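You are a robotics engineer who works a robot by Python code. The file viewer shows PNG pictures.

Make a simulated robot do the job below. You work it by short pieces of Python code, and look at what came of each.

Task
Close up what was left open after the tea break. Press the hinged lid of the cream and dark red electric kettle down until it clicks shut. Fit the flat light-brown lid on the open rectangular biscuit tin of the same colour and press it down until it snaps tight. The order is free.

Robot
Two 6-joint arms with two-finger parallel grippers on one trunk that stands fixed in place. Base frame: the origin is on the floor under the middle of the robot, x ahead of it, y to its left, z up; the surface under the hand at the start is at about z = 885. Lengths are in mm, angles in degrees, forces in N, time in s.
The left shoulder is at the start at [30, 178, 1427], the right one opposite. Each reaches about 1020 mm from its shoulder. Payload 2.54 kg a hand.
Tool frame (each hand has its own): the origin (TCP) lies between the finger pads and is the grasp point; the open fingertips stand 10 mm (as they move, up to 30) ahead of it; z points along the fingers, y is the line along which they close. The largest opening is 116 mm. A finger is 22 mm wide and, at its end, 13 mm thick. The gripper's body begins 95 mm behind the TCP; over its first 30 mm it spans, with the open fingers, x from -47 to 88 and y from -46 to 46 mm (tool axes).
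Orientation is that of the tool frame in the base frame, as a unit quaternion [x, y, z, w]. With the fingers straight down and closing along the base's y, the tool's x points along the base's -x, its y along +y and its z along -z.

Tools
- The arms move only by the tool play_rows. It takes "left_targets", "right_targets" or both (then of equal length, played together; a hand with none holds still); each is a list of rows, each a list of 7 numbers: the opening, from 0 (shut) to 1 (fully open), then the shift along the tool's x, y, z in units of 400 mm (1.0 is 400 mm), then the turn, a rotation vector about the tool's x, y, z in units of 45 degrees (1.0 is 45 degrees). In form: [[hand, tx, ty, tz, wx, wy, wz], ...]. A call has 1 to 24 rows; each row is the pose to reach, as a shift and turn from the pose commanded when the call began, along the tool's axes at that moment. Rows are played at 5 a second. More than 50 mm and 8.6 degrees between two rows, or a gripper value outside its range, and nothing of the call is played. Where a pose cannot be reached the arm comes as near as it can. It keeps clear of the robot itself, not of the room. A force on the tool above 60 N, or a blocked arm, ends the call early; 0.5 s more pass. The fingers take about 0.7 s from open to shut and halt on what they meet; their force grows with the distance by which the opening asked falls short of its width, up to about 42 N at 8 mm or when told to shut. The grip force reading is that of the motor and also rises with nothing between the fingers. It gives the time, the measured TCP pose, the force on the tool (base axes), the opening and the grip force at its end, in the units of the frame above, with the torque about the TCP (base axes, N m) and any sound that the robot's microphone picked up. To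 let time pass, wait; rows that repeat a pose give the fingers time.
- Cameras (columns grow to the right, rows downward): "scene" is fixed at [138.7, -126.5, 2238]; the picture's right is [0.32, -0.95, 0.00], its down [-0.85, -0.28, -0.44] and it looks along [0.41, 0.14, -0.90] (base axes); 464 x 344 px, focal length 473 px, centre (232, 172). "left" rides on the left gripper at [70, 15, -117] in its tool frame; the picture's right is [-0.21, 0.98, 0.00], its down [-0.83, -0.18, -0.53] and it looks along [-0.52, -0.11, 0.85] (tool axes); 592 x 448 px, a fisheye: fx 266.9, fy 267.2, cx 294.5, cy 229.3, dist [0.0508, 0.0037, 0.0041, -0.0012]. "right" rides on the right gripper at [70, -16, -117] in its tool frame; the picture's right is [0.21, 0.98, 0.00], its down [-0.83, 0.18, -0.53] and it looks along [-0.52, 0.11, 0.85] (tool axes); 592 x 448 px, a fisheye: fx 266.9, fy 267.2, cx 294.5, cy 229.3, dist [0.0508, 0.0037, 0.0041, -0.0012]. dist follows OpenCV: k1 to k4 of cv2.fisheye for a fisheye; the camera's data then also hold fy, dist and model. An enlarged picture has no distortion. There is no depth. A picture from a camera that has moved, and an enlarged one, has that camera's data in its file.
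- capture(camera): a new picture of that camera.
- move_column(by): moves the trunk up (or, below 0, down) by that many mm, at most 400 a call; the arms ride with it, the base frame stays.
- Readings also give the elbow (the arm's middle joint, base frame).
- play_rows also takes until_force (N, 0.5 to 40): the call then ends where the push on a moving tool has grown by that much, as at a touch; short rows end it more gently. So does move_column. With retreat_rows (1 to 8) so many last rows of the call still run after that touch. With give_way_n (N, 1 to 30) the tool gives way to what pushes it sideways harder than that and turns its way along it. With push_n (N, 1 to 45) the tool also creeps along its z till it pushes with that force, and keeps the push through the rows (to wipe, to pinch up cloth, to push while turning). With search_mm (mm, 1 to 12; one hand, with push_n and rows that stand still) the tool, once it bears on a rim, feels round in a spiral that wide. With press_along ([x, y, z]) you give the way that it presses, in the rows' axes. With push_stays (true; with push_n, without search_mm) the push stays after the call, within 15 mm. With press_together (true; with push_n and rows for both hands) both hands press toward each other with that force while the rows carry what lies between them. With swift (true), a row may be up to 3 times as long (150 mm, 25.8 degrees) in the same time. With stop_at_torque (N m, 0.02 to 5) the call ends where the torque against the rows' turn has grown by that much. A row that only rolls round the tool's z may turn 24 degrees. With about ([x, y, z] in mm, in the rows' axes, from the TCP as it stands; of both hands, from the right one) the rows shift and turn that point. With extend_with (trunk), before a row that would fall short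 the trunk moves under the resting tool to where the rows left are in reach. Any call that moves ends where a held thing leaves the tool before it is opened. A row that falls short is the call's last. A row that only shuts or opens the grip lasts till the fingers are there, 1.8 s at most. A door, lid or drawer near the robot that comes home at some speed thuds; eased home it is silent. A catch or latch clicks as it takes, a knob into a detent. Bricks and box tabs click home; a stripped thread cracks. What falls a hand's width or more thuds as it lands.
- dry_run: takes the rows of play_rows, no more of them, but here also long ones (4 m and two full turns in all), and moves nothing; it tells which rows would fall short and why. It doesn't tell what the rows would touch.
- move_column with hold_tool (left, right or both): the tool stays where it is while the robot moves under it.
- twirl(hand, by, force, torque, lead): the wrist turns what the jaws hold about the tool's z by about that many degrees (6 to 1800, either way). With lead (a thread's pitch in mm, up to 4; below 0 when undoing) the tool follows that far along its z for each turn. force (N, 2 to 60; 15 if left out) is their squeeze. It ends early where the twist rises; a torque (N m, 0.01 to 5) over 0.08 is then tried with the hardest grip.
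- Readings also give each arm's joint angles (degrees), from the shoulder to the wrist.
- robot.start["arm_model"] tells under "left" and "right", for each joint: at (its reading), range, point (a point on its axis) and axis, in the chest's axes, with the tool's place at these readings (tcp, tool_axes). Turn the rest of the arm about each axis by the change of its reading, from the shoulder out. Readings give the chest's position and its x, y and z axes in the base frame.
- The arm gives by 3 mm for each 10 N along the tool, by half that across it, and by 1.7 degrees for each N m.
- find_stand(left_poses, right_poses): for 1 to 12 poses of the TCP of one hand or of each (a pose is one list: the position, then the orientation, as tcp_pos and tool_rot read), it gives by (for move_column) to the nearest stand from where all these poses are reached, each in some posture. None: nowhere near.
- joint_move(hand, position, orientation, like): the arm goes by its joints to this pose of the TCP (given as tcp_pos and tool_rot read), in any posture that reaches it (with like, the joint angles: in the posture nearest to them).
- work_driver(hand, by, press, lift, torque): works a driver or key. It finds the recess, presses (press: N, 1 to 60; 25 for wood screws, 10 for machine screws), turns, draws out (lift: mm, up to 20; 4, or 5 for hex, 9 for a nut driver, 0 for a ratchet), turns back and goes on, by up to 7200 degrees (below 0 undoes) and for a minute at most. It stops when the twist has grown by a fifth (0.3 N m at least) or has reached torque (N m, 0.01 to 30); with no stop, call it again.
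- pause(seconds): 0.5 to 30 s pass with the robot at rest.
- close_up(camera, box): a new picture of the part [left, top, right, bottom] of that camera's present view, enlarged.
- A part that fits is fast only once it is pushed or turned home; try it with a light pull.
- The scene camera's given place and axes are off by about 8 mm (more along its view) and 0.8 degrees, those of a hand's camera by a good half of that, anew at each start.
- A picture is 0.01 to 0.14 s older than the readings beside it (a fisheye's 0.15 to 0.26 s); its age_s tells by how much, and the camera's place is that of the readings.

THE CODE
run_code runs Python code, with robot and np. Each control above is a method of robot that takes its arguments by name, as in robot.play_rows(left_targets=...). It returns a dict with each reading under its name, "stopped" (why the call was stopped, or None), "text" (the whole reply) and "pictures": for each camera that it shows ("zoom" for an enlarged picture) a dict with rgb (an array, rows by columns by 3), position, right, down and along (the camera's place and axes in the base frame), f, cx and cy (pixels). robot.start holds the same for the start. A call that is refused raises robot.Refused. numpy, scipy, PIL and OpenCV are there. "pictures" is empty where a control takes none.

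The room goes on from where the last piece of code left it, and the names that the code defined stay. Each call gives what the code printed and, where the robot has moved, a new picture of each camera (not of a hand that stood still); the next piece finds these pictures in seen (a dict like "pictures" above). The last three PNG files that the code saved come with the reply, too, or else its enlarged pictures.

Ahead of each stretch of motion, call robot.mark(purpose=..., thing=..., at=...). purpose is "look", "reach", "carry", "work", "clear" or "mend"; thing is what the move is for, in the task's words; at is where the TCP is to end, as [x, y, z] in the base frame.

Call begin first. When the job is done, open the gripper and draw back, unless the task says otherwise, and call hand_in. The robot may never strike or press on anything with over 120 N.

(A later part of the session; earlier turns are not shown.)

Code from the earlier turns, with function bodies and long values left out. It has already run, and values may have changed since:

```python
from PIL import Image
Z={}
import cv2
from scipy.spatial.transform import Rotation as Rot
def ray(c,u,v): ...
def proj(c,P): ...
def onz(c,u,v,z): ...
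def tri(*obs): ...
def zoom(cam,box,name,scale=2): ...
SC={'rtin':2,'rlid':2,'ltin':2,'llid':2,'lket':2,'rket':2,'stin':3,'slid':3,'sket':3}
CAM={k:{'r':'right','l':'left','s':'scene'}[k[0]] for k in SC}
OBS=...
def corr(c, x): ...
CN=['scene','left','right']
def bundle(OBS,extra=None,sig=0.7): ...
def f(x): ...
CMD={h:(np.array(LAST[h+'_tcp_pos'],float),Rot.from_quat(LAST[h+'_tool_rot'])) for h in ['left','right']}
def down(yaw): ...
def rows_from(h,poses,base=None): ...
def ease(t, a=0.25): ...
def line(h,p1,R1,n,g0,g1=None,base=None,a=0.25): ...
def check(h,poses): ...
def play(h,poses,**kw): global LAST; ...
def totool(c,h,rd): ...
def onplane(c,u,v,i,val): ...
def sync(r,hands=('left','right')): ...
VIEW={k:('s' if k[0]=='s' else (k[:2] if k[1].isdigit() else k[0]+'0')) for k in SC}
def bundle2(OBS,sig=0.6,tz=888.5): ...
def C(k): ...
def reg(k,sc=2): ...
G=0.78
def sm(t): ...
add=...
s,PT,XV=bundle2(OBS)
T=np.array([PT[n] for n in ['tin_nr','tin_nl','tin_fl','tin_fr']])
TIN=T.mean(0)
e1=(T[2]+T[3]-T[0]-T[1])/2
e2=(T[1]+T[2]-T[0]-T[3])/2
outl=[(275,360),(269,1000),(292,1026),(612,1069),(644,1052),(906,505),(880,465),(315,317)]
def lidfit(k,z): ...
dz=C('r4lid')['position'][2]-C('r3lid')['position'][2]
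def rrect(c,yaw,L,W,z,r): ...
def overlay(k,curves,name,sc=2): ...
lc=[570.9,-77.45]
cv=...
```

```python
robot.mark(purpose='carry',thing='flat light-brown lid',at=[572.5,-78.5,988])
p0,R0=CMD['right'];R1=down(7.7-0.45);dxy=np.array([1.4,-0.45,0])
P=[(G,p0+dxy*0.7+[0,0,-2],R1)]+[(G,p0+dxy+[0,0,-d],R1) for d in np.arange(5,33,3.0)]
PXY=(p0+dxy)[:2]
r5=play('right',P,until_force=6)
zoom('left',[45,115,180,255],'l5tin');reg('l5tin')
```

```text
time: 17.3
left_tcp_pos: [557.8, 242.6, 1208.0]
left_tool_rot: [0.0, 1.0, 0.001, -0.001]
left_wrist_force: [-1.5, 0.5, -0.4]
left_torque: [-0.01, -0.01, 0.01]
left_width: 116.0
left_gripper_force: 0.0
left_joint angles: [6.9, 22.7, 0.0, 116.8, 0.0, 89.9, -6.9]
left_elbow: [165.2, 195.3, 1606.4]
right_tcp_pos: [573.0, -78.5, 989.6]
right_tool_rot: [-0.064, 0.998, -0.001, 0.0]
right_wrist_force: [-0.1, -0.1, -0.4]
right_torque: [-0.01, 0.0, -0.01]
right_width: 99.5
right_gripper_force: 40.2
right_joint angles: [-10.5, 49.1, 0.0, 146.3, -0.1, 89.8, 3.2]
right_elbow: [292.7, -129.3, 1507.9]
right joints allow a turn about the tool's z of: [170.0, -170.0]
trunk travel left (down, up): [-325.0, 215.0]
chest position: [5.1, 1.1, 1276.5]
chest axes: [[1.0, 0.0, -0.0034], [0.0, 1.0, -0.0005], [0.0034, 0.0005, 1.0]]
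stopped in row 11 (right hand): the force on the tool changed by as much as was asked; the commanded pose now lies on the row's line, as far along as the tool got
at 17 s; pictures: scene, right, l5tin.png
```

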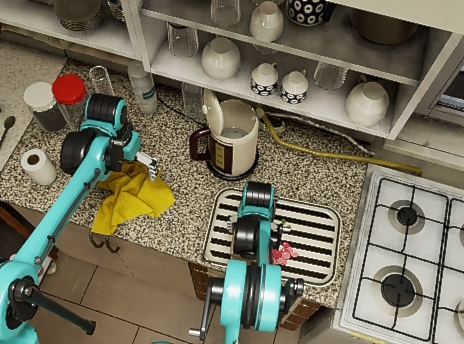

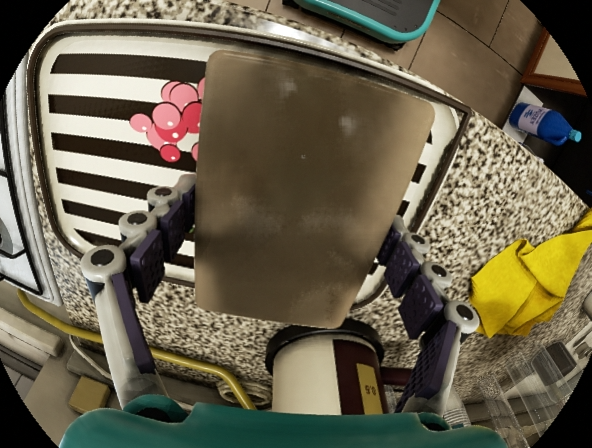

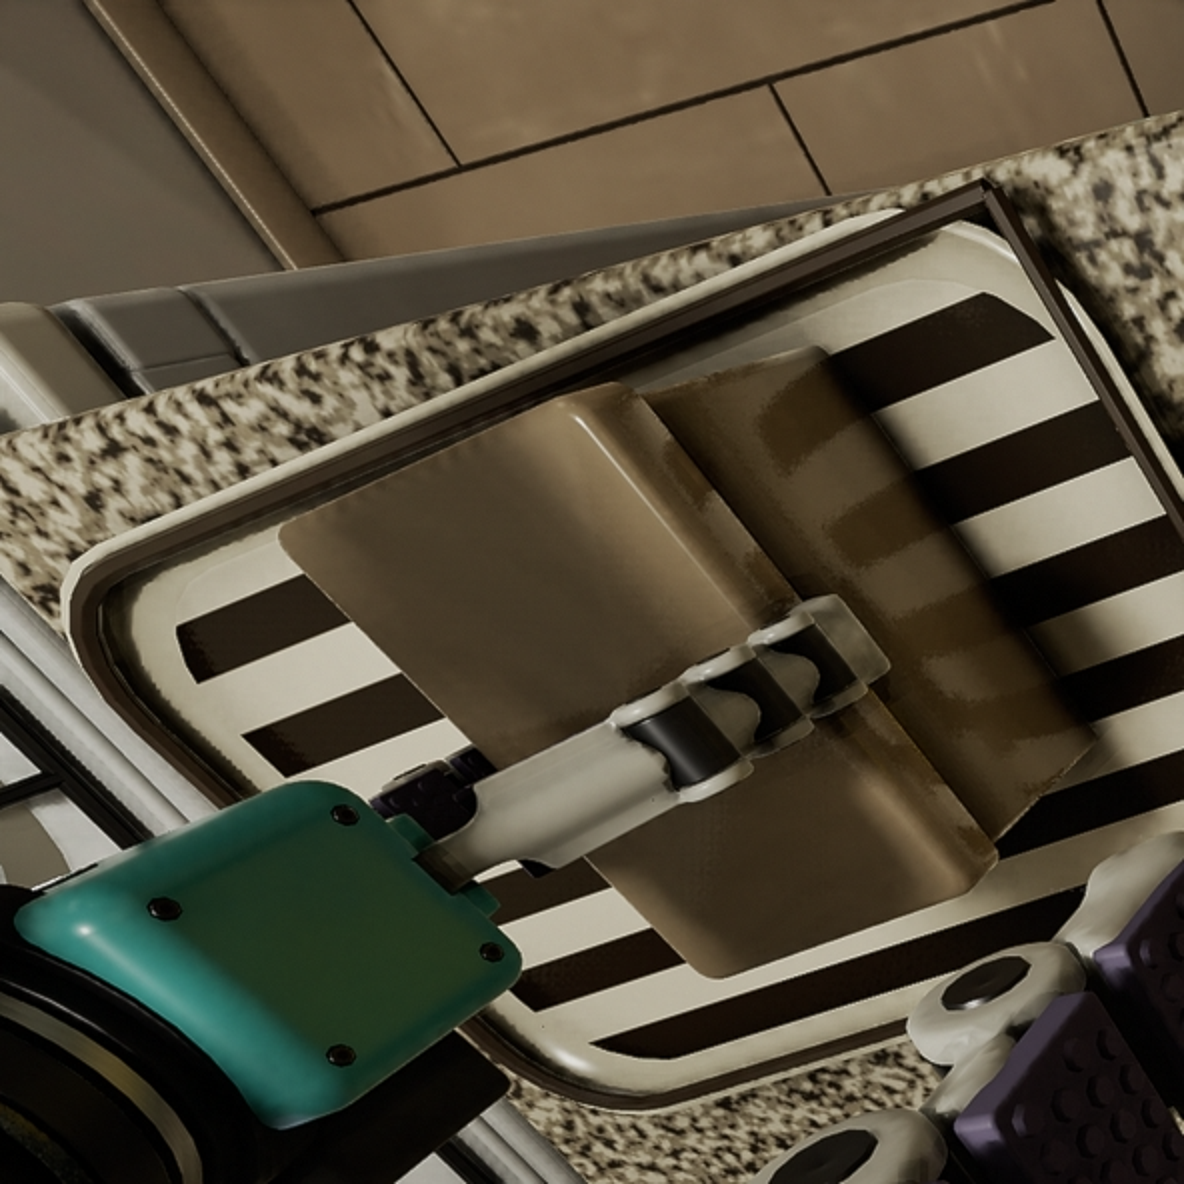

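```python
robot.mark(purpose='work',thing='flat light-brown lid',at=[573,-78.5,986])
r6=robot.play_rows(right_targets=[[G,0,0,0,0,0,0]]*7,push_n=30);print(r6['text']);sync(r6,['right'])
zoom('left',[45,115,180,255],'l6tin');reg('l6tin')
zoom('right',[140,10,480,340],'r6lid');reg('r6lid')
```

```text
time: 18.9
left_tcp_pos: [557.7, 242.3, 1209.0]
left_tool_rot: [0.0, 1.0, 0.001, -0.001]
left_wrist_force: [0.4, 0.0, 0.2]
left_mean force: [-0.2, 0.07, -0.18]
left_torque: [-0.02, 0.02, 0.01]
left_width: 116.0
left_gripper_force: 0.0
left_joint angles: [6.9, 22.9, 0.0, 116.9, 0.0, 90.0, -6.9]
left_elbow: [167.4, 191.9, 1603.0]
right_tcp_pos: [571.9, -78.5, 986.3]
right_tool_rot: [-0.064, 0.998, -0.001, 0.001]
right_wrist_force: [2.0, -1.4, 25.8]
right_mean force: [2.33, -0.94, 21.62]
right_torque: [0.05, -0.05, -0.01]
right_width: 99.8
right_gripper_force: 41.2
right_joint angles: [-10.5, 49.9, 0.0, 146.7, -0.1, 89.8, 3.2]
right_elbow: [296.2, -127.8, 1504.5]
right joints allow a turn about the tool's z of: [170.0, -170.0]
trunk travel left (down, up): [-325.0, 215.0]
chest position: [1.9, 0.8, 1276.6]
chest axes: [[1.0, 0.0, -0.0015], [0.0, 1.0, -0.0007], [0.0015, 0.0007, 1.0]]
heard: snap
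at 19 s; pictures: scene, right, l6tin.png, r6lid.png
```

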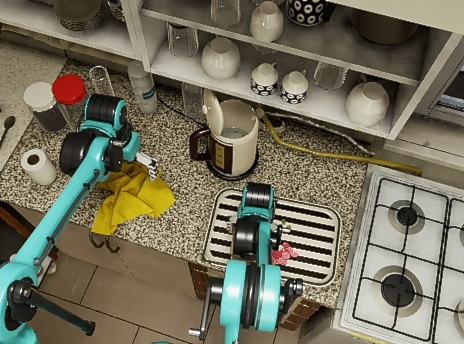

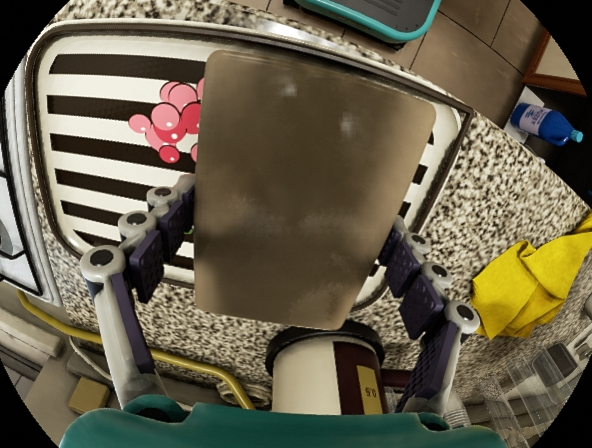

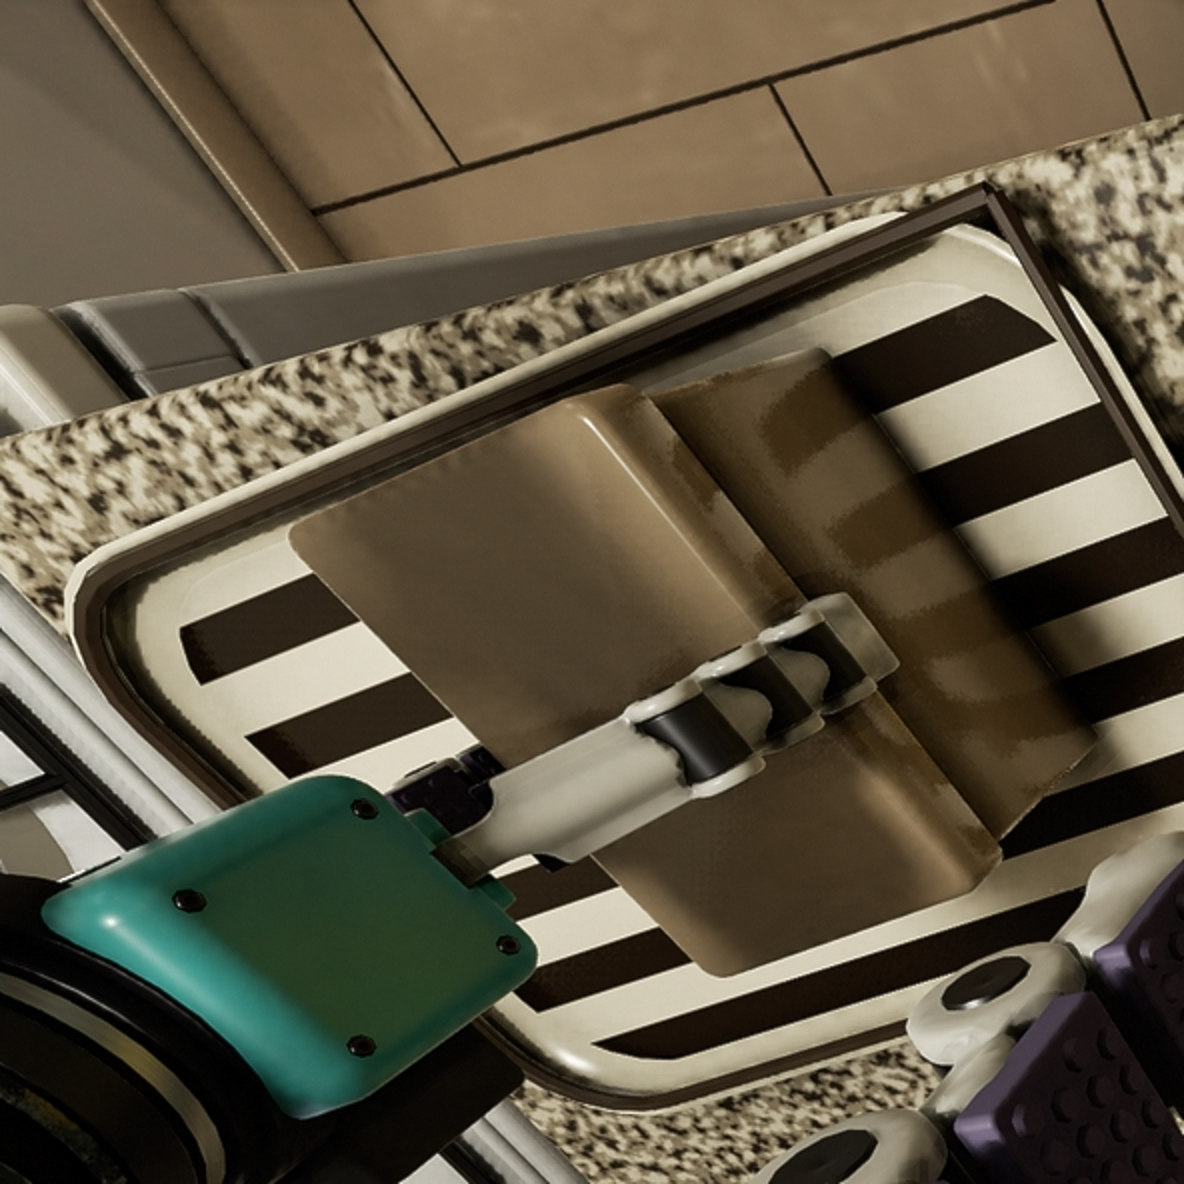

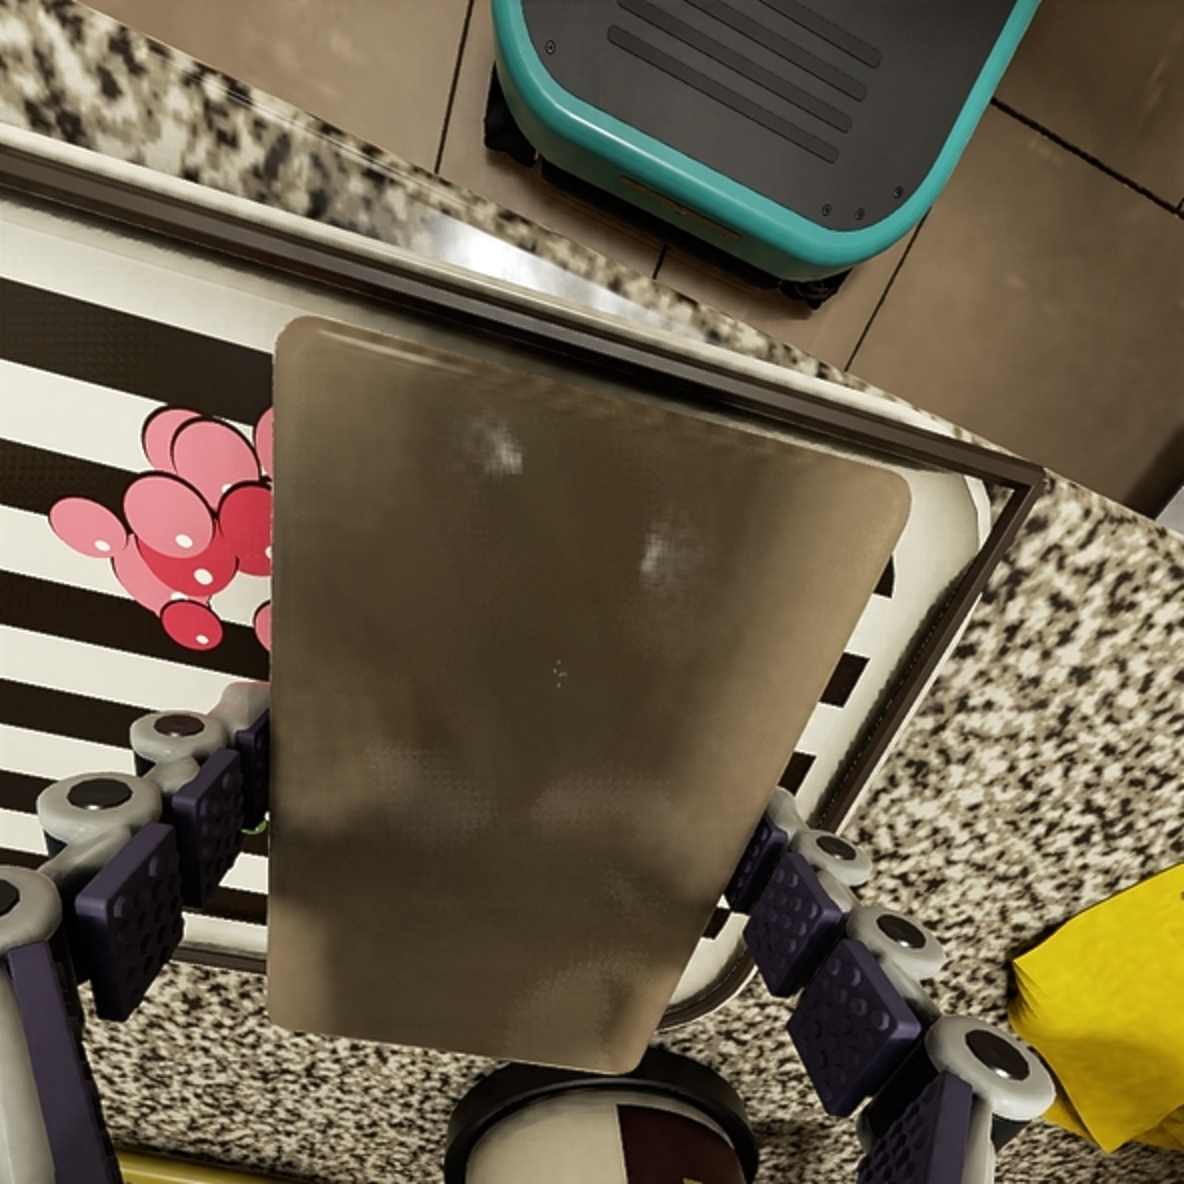

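```python
c=robot.capture(camera='right');print(c['text'],c['pictures']['right']['position'])
robot.mark(purpose='work',thing='flat light-brown lid',at=[572,-78.5,993])
r7=robot.play_rows(right_targets=[[G,0,0,-d/400,0,0,0] for d in [2,4.5,6.5,6.5,6.5]]);print(r7['text']);sync(r7,['right'])
zoom('left',[45,115,180,255],'l7tin');reg('l7tin')
```

```text
taken [ 503.9 -102.  1103.8]
time: 20.0
left_tcp_pos: [557.1, 242.8, 1209.0]
left_tool_rot: [0.0, 1.0, 0.001, -0.001]
left_wrist_force: [0.3, -0.4, 0.0]
left_mean force: [-0.06, -0.41, 0.0]
left_torque: [0.0, -0.03, 0.02]
left_width: 116.0
left_gripper_force: 0.1
left_joint angles: [6.9, 22.7, 0.0, 116.8, 0.0, 89.9, -6.9]
left_elbow: [167.0, 196.3, 1602.7]
right_tcp_pos: [571.8, -78.5, 986.3]
right_tool_rot: [-0.064, 0.998, -0.002, 0.001]
right_wrist_force: [1.5, -1.3, 8.1]
right_mean force: [0.27, -0.46, 8.07]
right_torque: [0.01, -0.04, 0.0]
right_width: 99.8
right_gripper_force: 39.5
right_joint angles: [-10.5, 49.6, 0.0, 146.8, -0.2, 89.8, 3.3]
right_elbow: [292.9, -126.4, 1505.0]
right joints allow a turn about the tool's z of: [170.0, -170.0]
trunk travel left (down, up): [-325.0, 215.0]
chest position: [3.9, 0.5, 1275.4]
chest axes: [[1.0, 0.0, -0.0028], [0.0, 1.0, -0.0005], [0.0028, 0.0005, 1.0]]
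at 20 s; pictures: scene, l7tin.png
```

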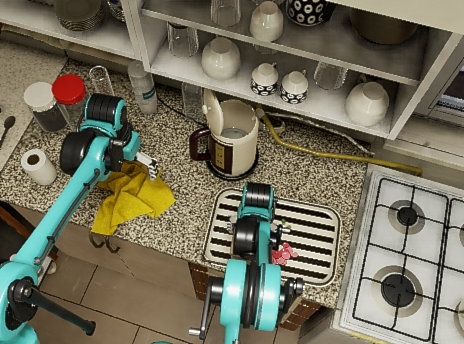

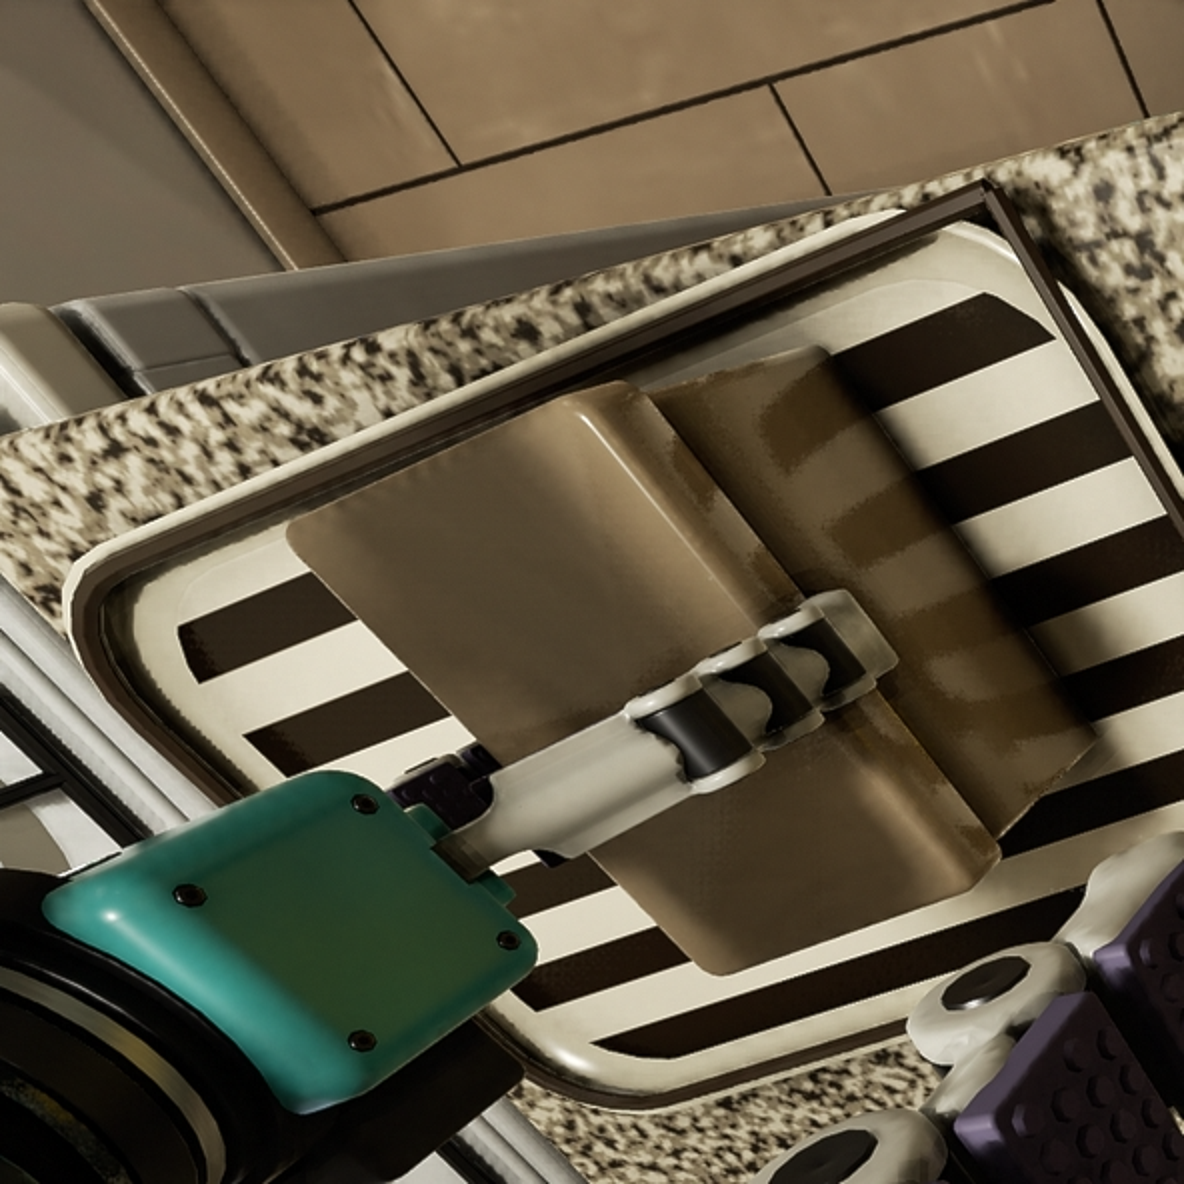

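```python
r8=robot.play_rows(right_targets=[[G,0,0,-d/400,0,0,0] for d in [2.5,5.5,7.5,7.5,7.5]]);print(r8['text']);sync(r8,['right'])
zoom('left',[45,115,180,255],'l8tin');reg('l8tin')
a=Z['l7tin']['rgb'][150:450,330:592];b=Z['l8tin']['rgb'][150:450,330:592]
im=np.concatenate([a,b],1);im=(255*(im/255.)**0.7).astype(np.uint8)
Image.fromarray(im).resize((im.shape[1]*3,im.shape[0]*3),Image.BICUBIC).save('cmp.png')
```

```text
time: 21.1
left_tcp_pos: [557.3, 242.7, 1208.9]
left_tool_rot: [0.0, 1.0, 0.001, -0.001]
left_wrist_force: [0.1, -0.7, -0.6]
left_mean force: [-0.06, 0.06, 0.07]
left_torque: [0.0, 0.0, 0.01]
left_width: 116.0
left_gripper_force: 0.2
left_joint angles: [6.9, 22.6, 0.0, 116.8, 0.0, 89.9, -6.9]
left_elbow: [167.0, 196.3, 1602.7]
right_tcp_pos: [572.4, -79.4, 991.0]
right_tool_rot: [-0.064, 0.998, -0.001, 0.0]
right_wrist_force: [0.6, -0.2, -1.6]
right_mean force: [-0.28, -0.37, -1.3]
right_torque: [-0.01, -0.03, -0.03]
right_width: 99.8
right_gripper_force: 39.2
right_joint angles: [-10.4, 48.9, 0.0, 146.3, -0.1, 89.8, 3.1]
right_elbow: [291.7, -129.8, 1511.2]
right joints allow a turn about the tool's z of: [170.0, -170.0]
trunk travel left (down, up): [-325.0, 215.0]
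chest position: [3.3, 0.7, 1277.0]
chest axes: [[1.0, 0.0, -0.0034], [0.0, 1.0, -0.0005], [0.0034, 0.0005, 1.0]]
at 21 s; pictures: scene, right, l8tin.png, cmp.png
```

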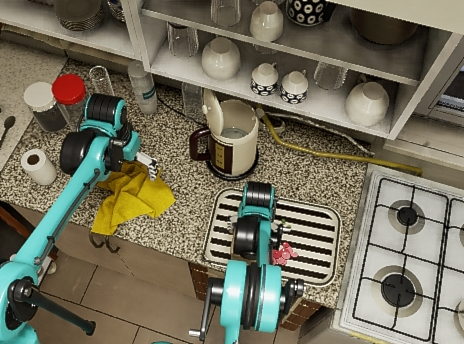

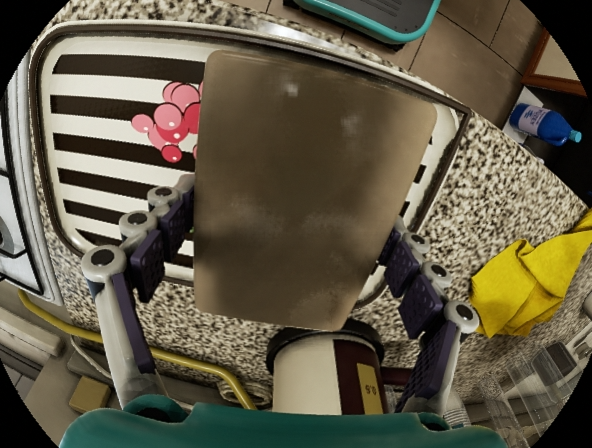

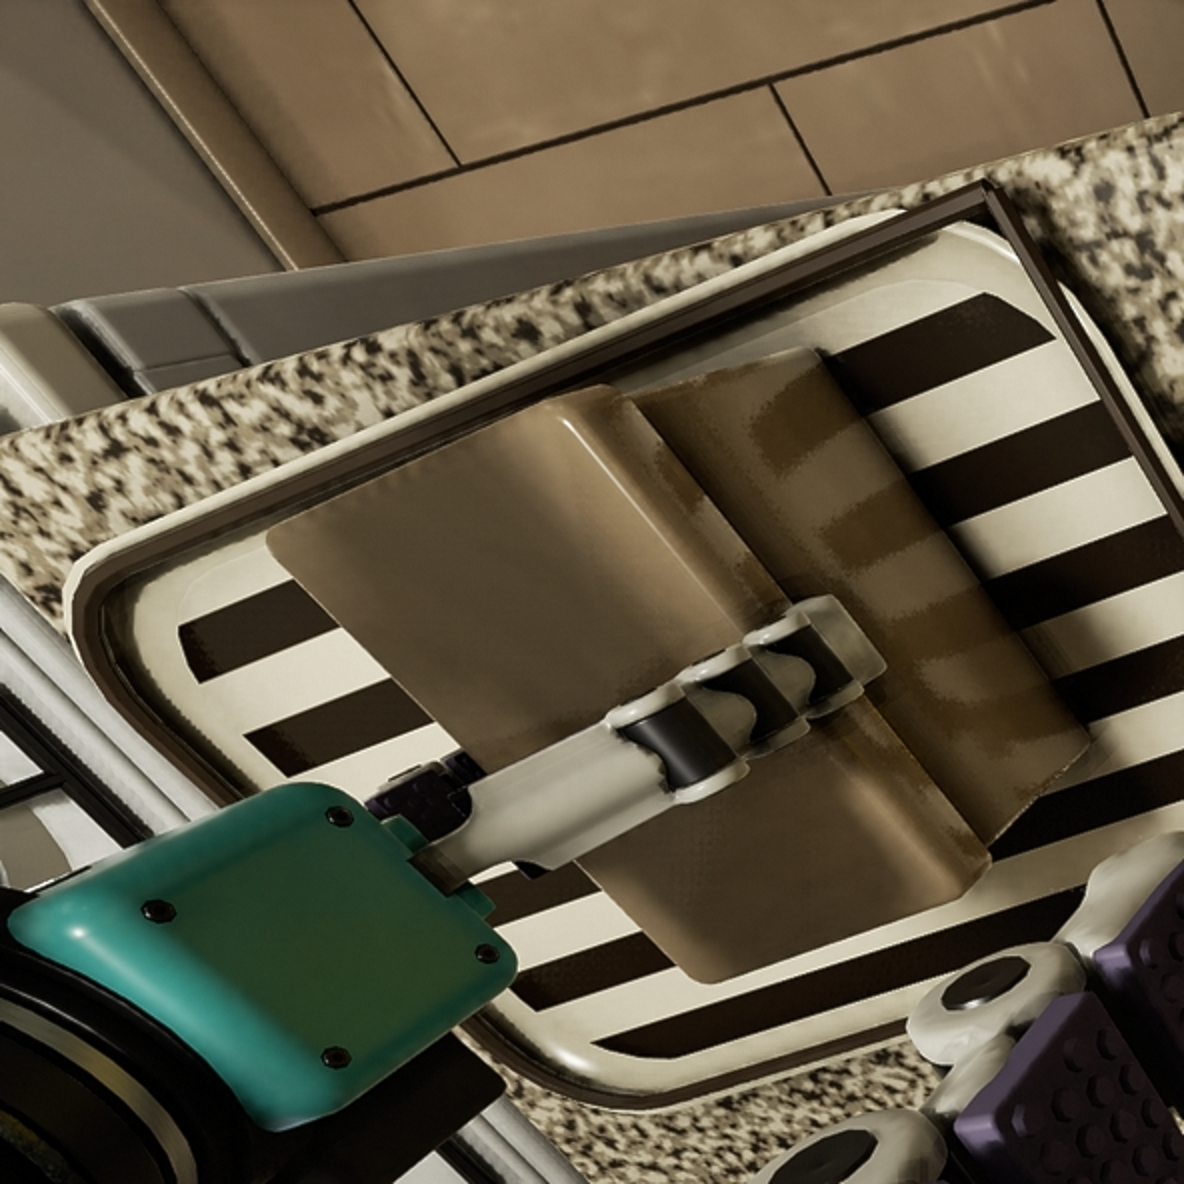

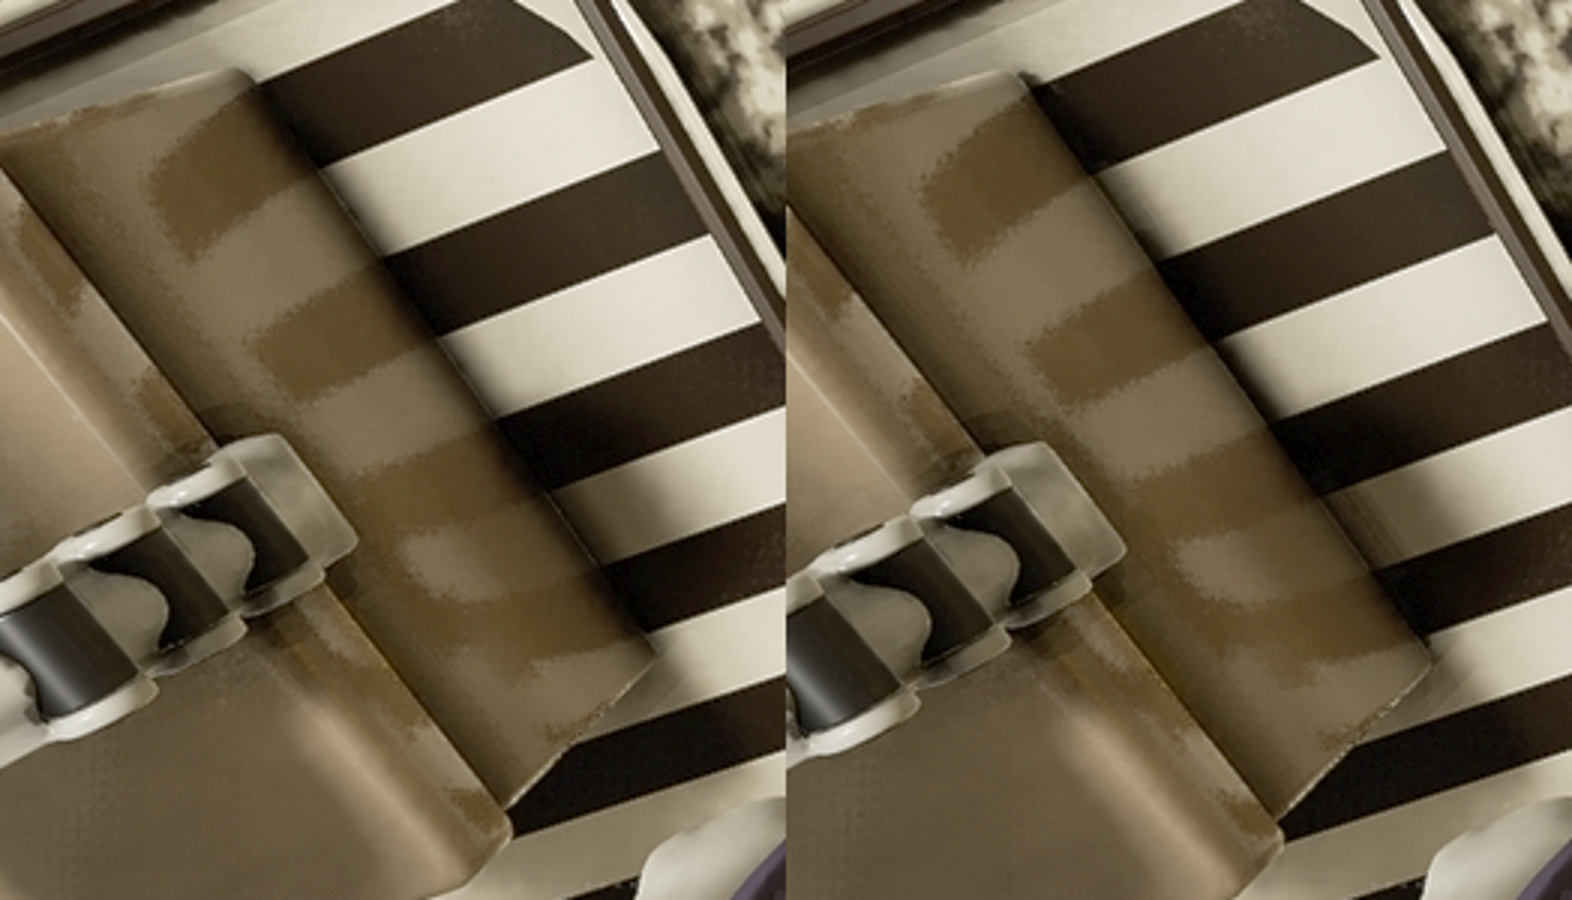

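```python
robot.mark(purpose='carry',thing='biscuit tin',at=[572,-78.5,986])
r9=robot.play_rows(right_targets=[[G,0,0,d/400,0,0,0] for d in [2.5,4.5,5.3]]);print(r9['right_tcp_pos'],r9['right_wrist_force'],r9['stopped'])
CMD['right']=(np.array([572.3,-78.8,985.8]),down(7.25))
if r9['stopped'] is None and r9['right_wrist_force'][2]>-1.2:
    goal=np.array([525,-120,1250.])
    robot.mark(purpose='clear',thing='biscuit tin',at=list(goal))
    p0,R0=CMD['right'];P=[(1.0,p0,R0)];N=13
    for i in range(1,N+1):
        a=sm((i-3)/(N-3))
        P.append((1.0,np.r_[p0[:2]+(goal[:2]-p0[:2])*a,p0[2]+(goal[2]-p0[2])*ease(i/N,0.3)],down(7.25+(32-7.25)*a)))
    print(check('right',P))
    r10=play('right',P)
```

```text
[573.0, -79.1, 986.6] [-0.4, -1.0, -2.3] None
at 22 s; pictures: scene, right
```

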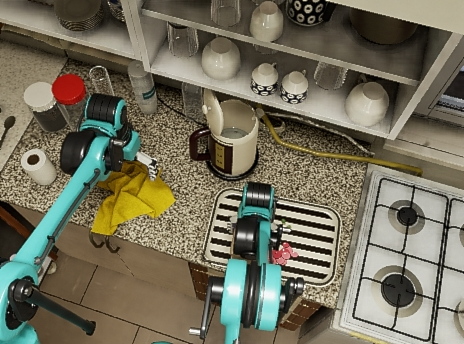

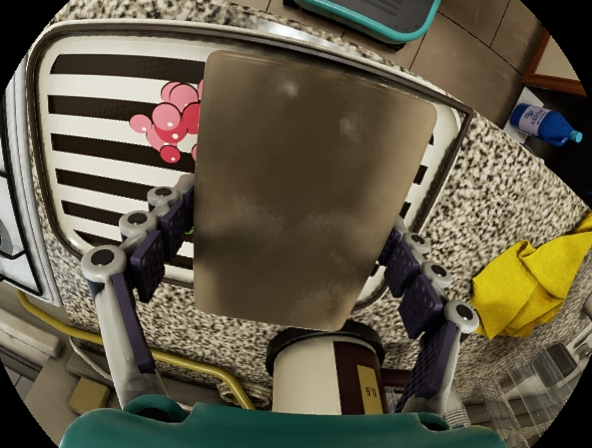

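```python
zoom('left',[45,115,180,255],'l9tin');reg('l9tin')
a=Z['l7tin']['rgb'][150:450,330:592];b=Z['l9tin']['rgb'][150:450,330:592]
im=np.concatenate([a,b],1);im=(255*(im/255.)**0.7).astype(np.uint8)
Image.fromarray(im).resize((im.shape[1]*3,im.shape[0]*3),Image.BICUBIC).save('cmp.png')
print(Z['l9tin']['age_s'])
```

```text
0.196
at 22 s; pictures: l9tin.png, cmp.png
```

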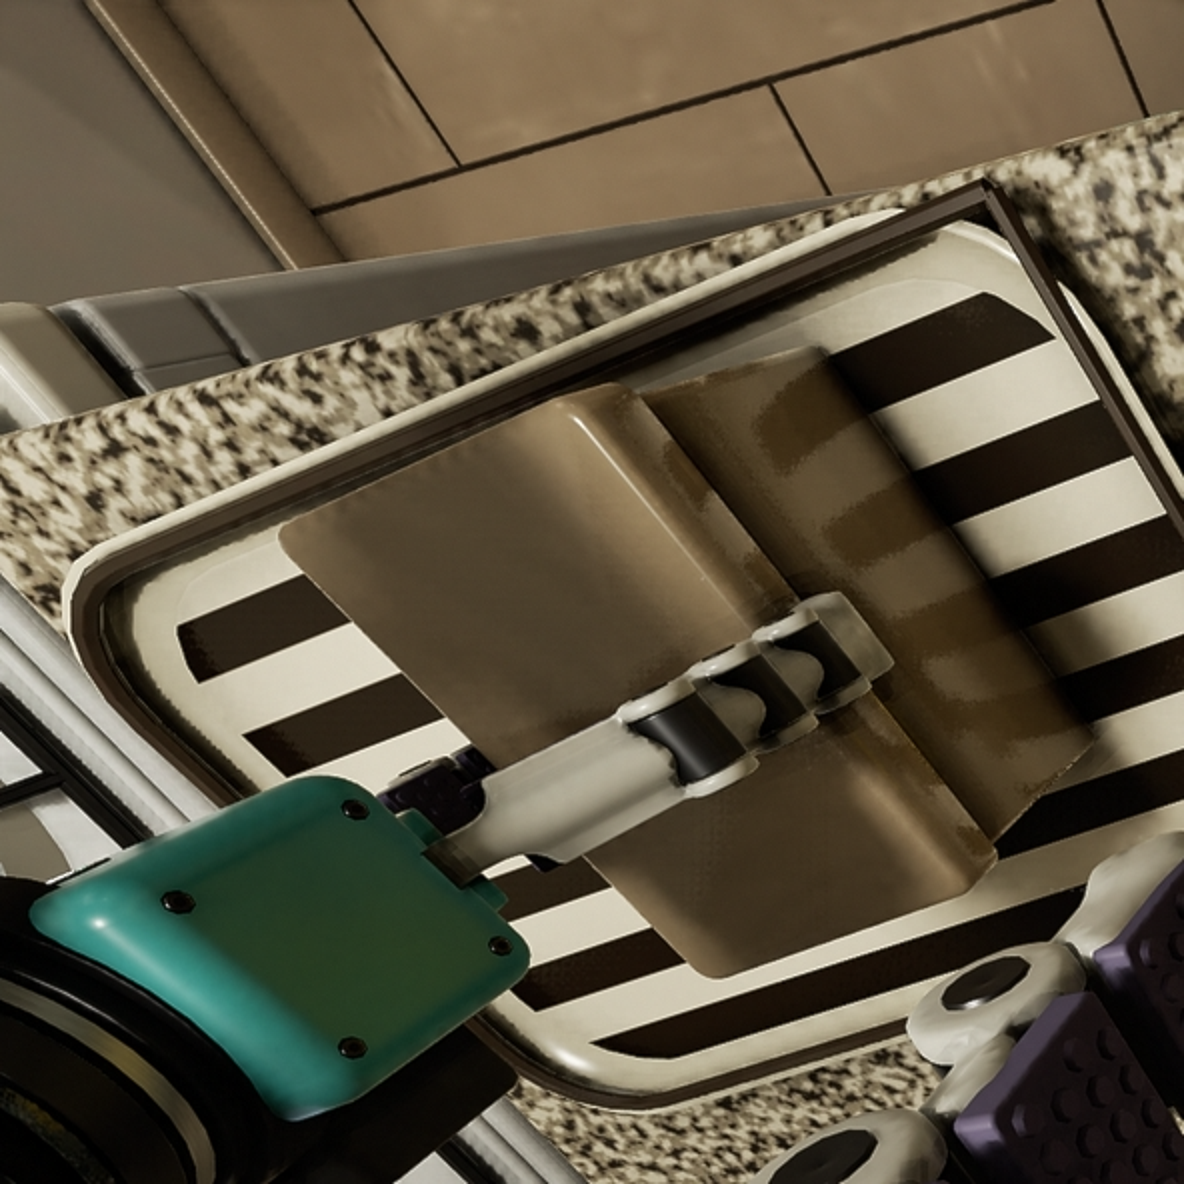

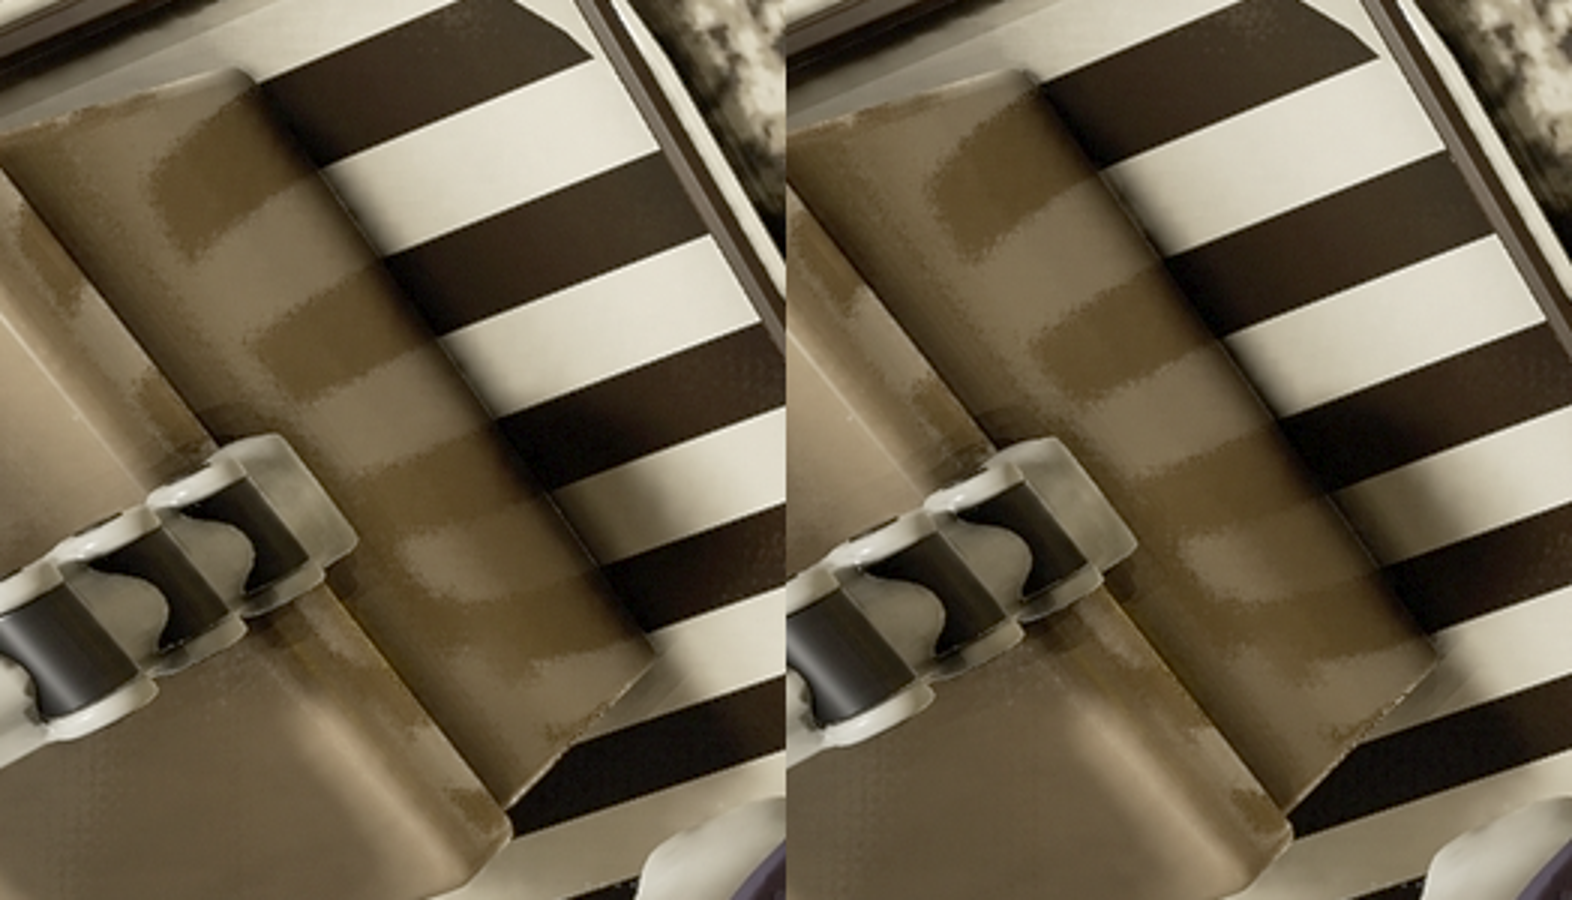

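```python
goal=np.array([525,-120,1250.])
CMD['right']=(np.array([572.5,-79,986.6]),down(7.25))
robot.mark(purpose='clear',thing='biscuit tin',at=list(goal))
p0,R0=CMD['right'];p0=p0+[0,0,-1.8];P=[(G,p0,R0),(1.0,p0,R0)];N=13
for i in range(1,N+1):
    a=sm((i-3)/(N-3))
    P.append((1.0,np.r_[p0[:2]+(goal[:2]-p0[:2])*a,p0[2]+(goal[2]-p0[2])*ease(i/N,0.3)],down(7.25+(32-7.25)*a)))
print(check('right',P))
r10=play('right',P)
```

```text
[30.6  3.7]
time: 25.8
left_tcp_pos: [557.5, 242.6, 1208.7]
left_tool_rot: [0.0, 1.0, 0.001, -0.001]
left_wrist_force: [-0.6, 0.4, 0.0]
left_torque: [-0.01, 0.0, -0.01]
left_width: 116.0
left_gripper_force: 0.1
left_joint angles: [6.9, 22.8, 0.0, 116.8, 0.0, 90.0, -6.9]
left_elbow: [167.0, 197.0, 1603.9]
right_tcp_pos: [525.4, -119.4, 1248.5]
right_tool_rot: [-0.275, 0.961, 0.0, 0.0]
right_wrist_force: [0.3, -1.0, 0.4]
right_torque: [-0.02, -0.01, 0.01]
right_width: 115.6
right_gripper_force: 0.0
right_joint angles: [-6.7, 15.2, 0.0, 111.9, 0.0, 89.8, -25.2]
right_elbow: [121.4, -167.1, 1618.1]
right joints allow a turn about the tool's z of: [190.0, -140.0]
trunk travel left (down, up): [-325.0, 215.0]
chest position: [3.0, 0.1, 1276.2]
chest axes: [[1.0, 0.0, -0.0029], [0.0, 1.0, -0.0003], [0.0029, 0.0003, 1.0]]
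at 26 s; pictures: scene, right
```

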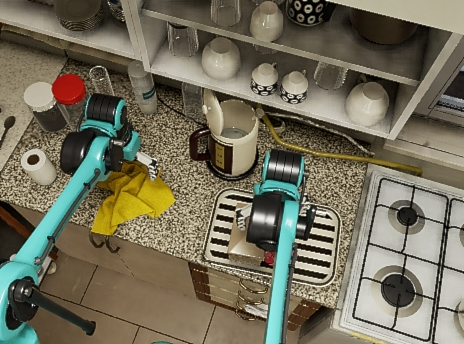

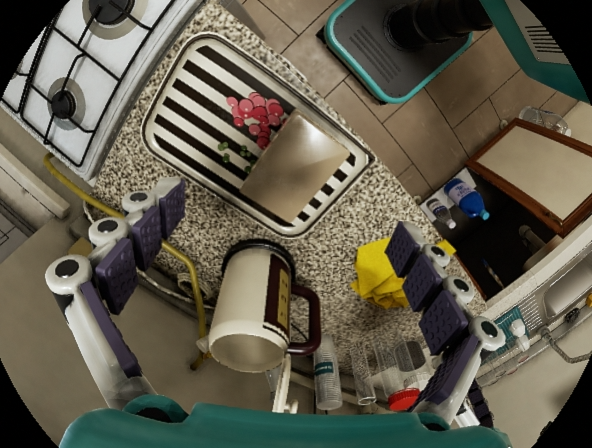

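```python
zoom('right',[195,290,335,425],'rAket');SC['rAket']=2;CAM['rAket']='right';VIEW['rAket']='rA'
zoom('right',[135,30,385,250],'rAtin');SC['rAtin']=2;CAM['rAtin']='right';VIEW['rAtin']='rA'
zoom('left',[45,115,180,255],'lAtin');SC['lAtin']=2;CAM['lAtin']='left';VIEW['lAtin']='lA'
```

```text
at 26 s; pictures: rAket.png, rAtin.png, lAtin.png
```

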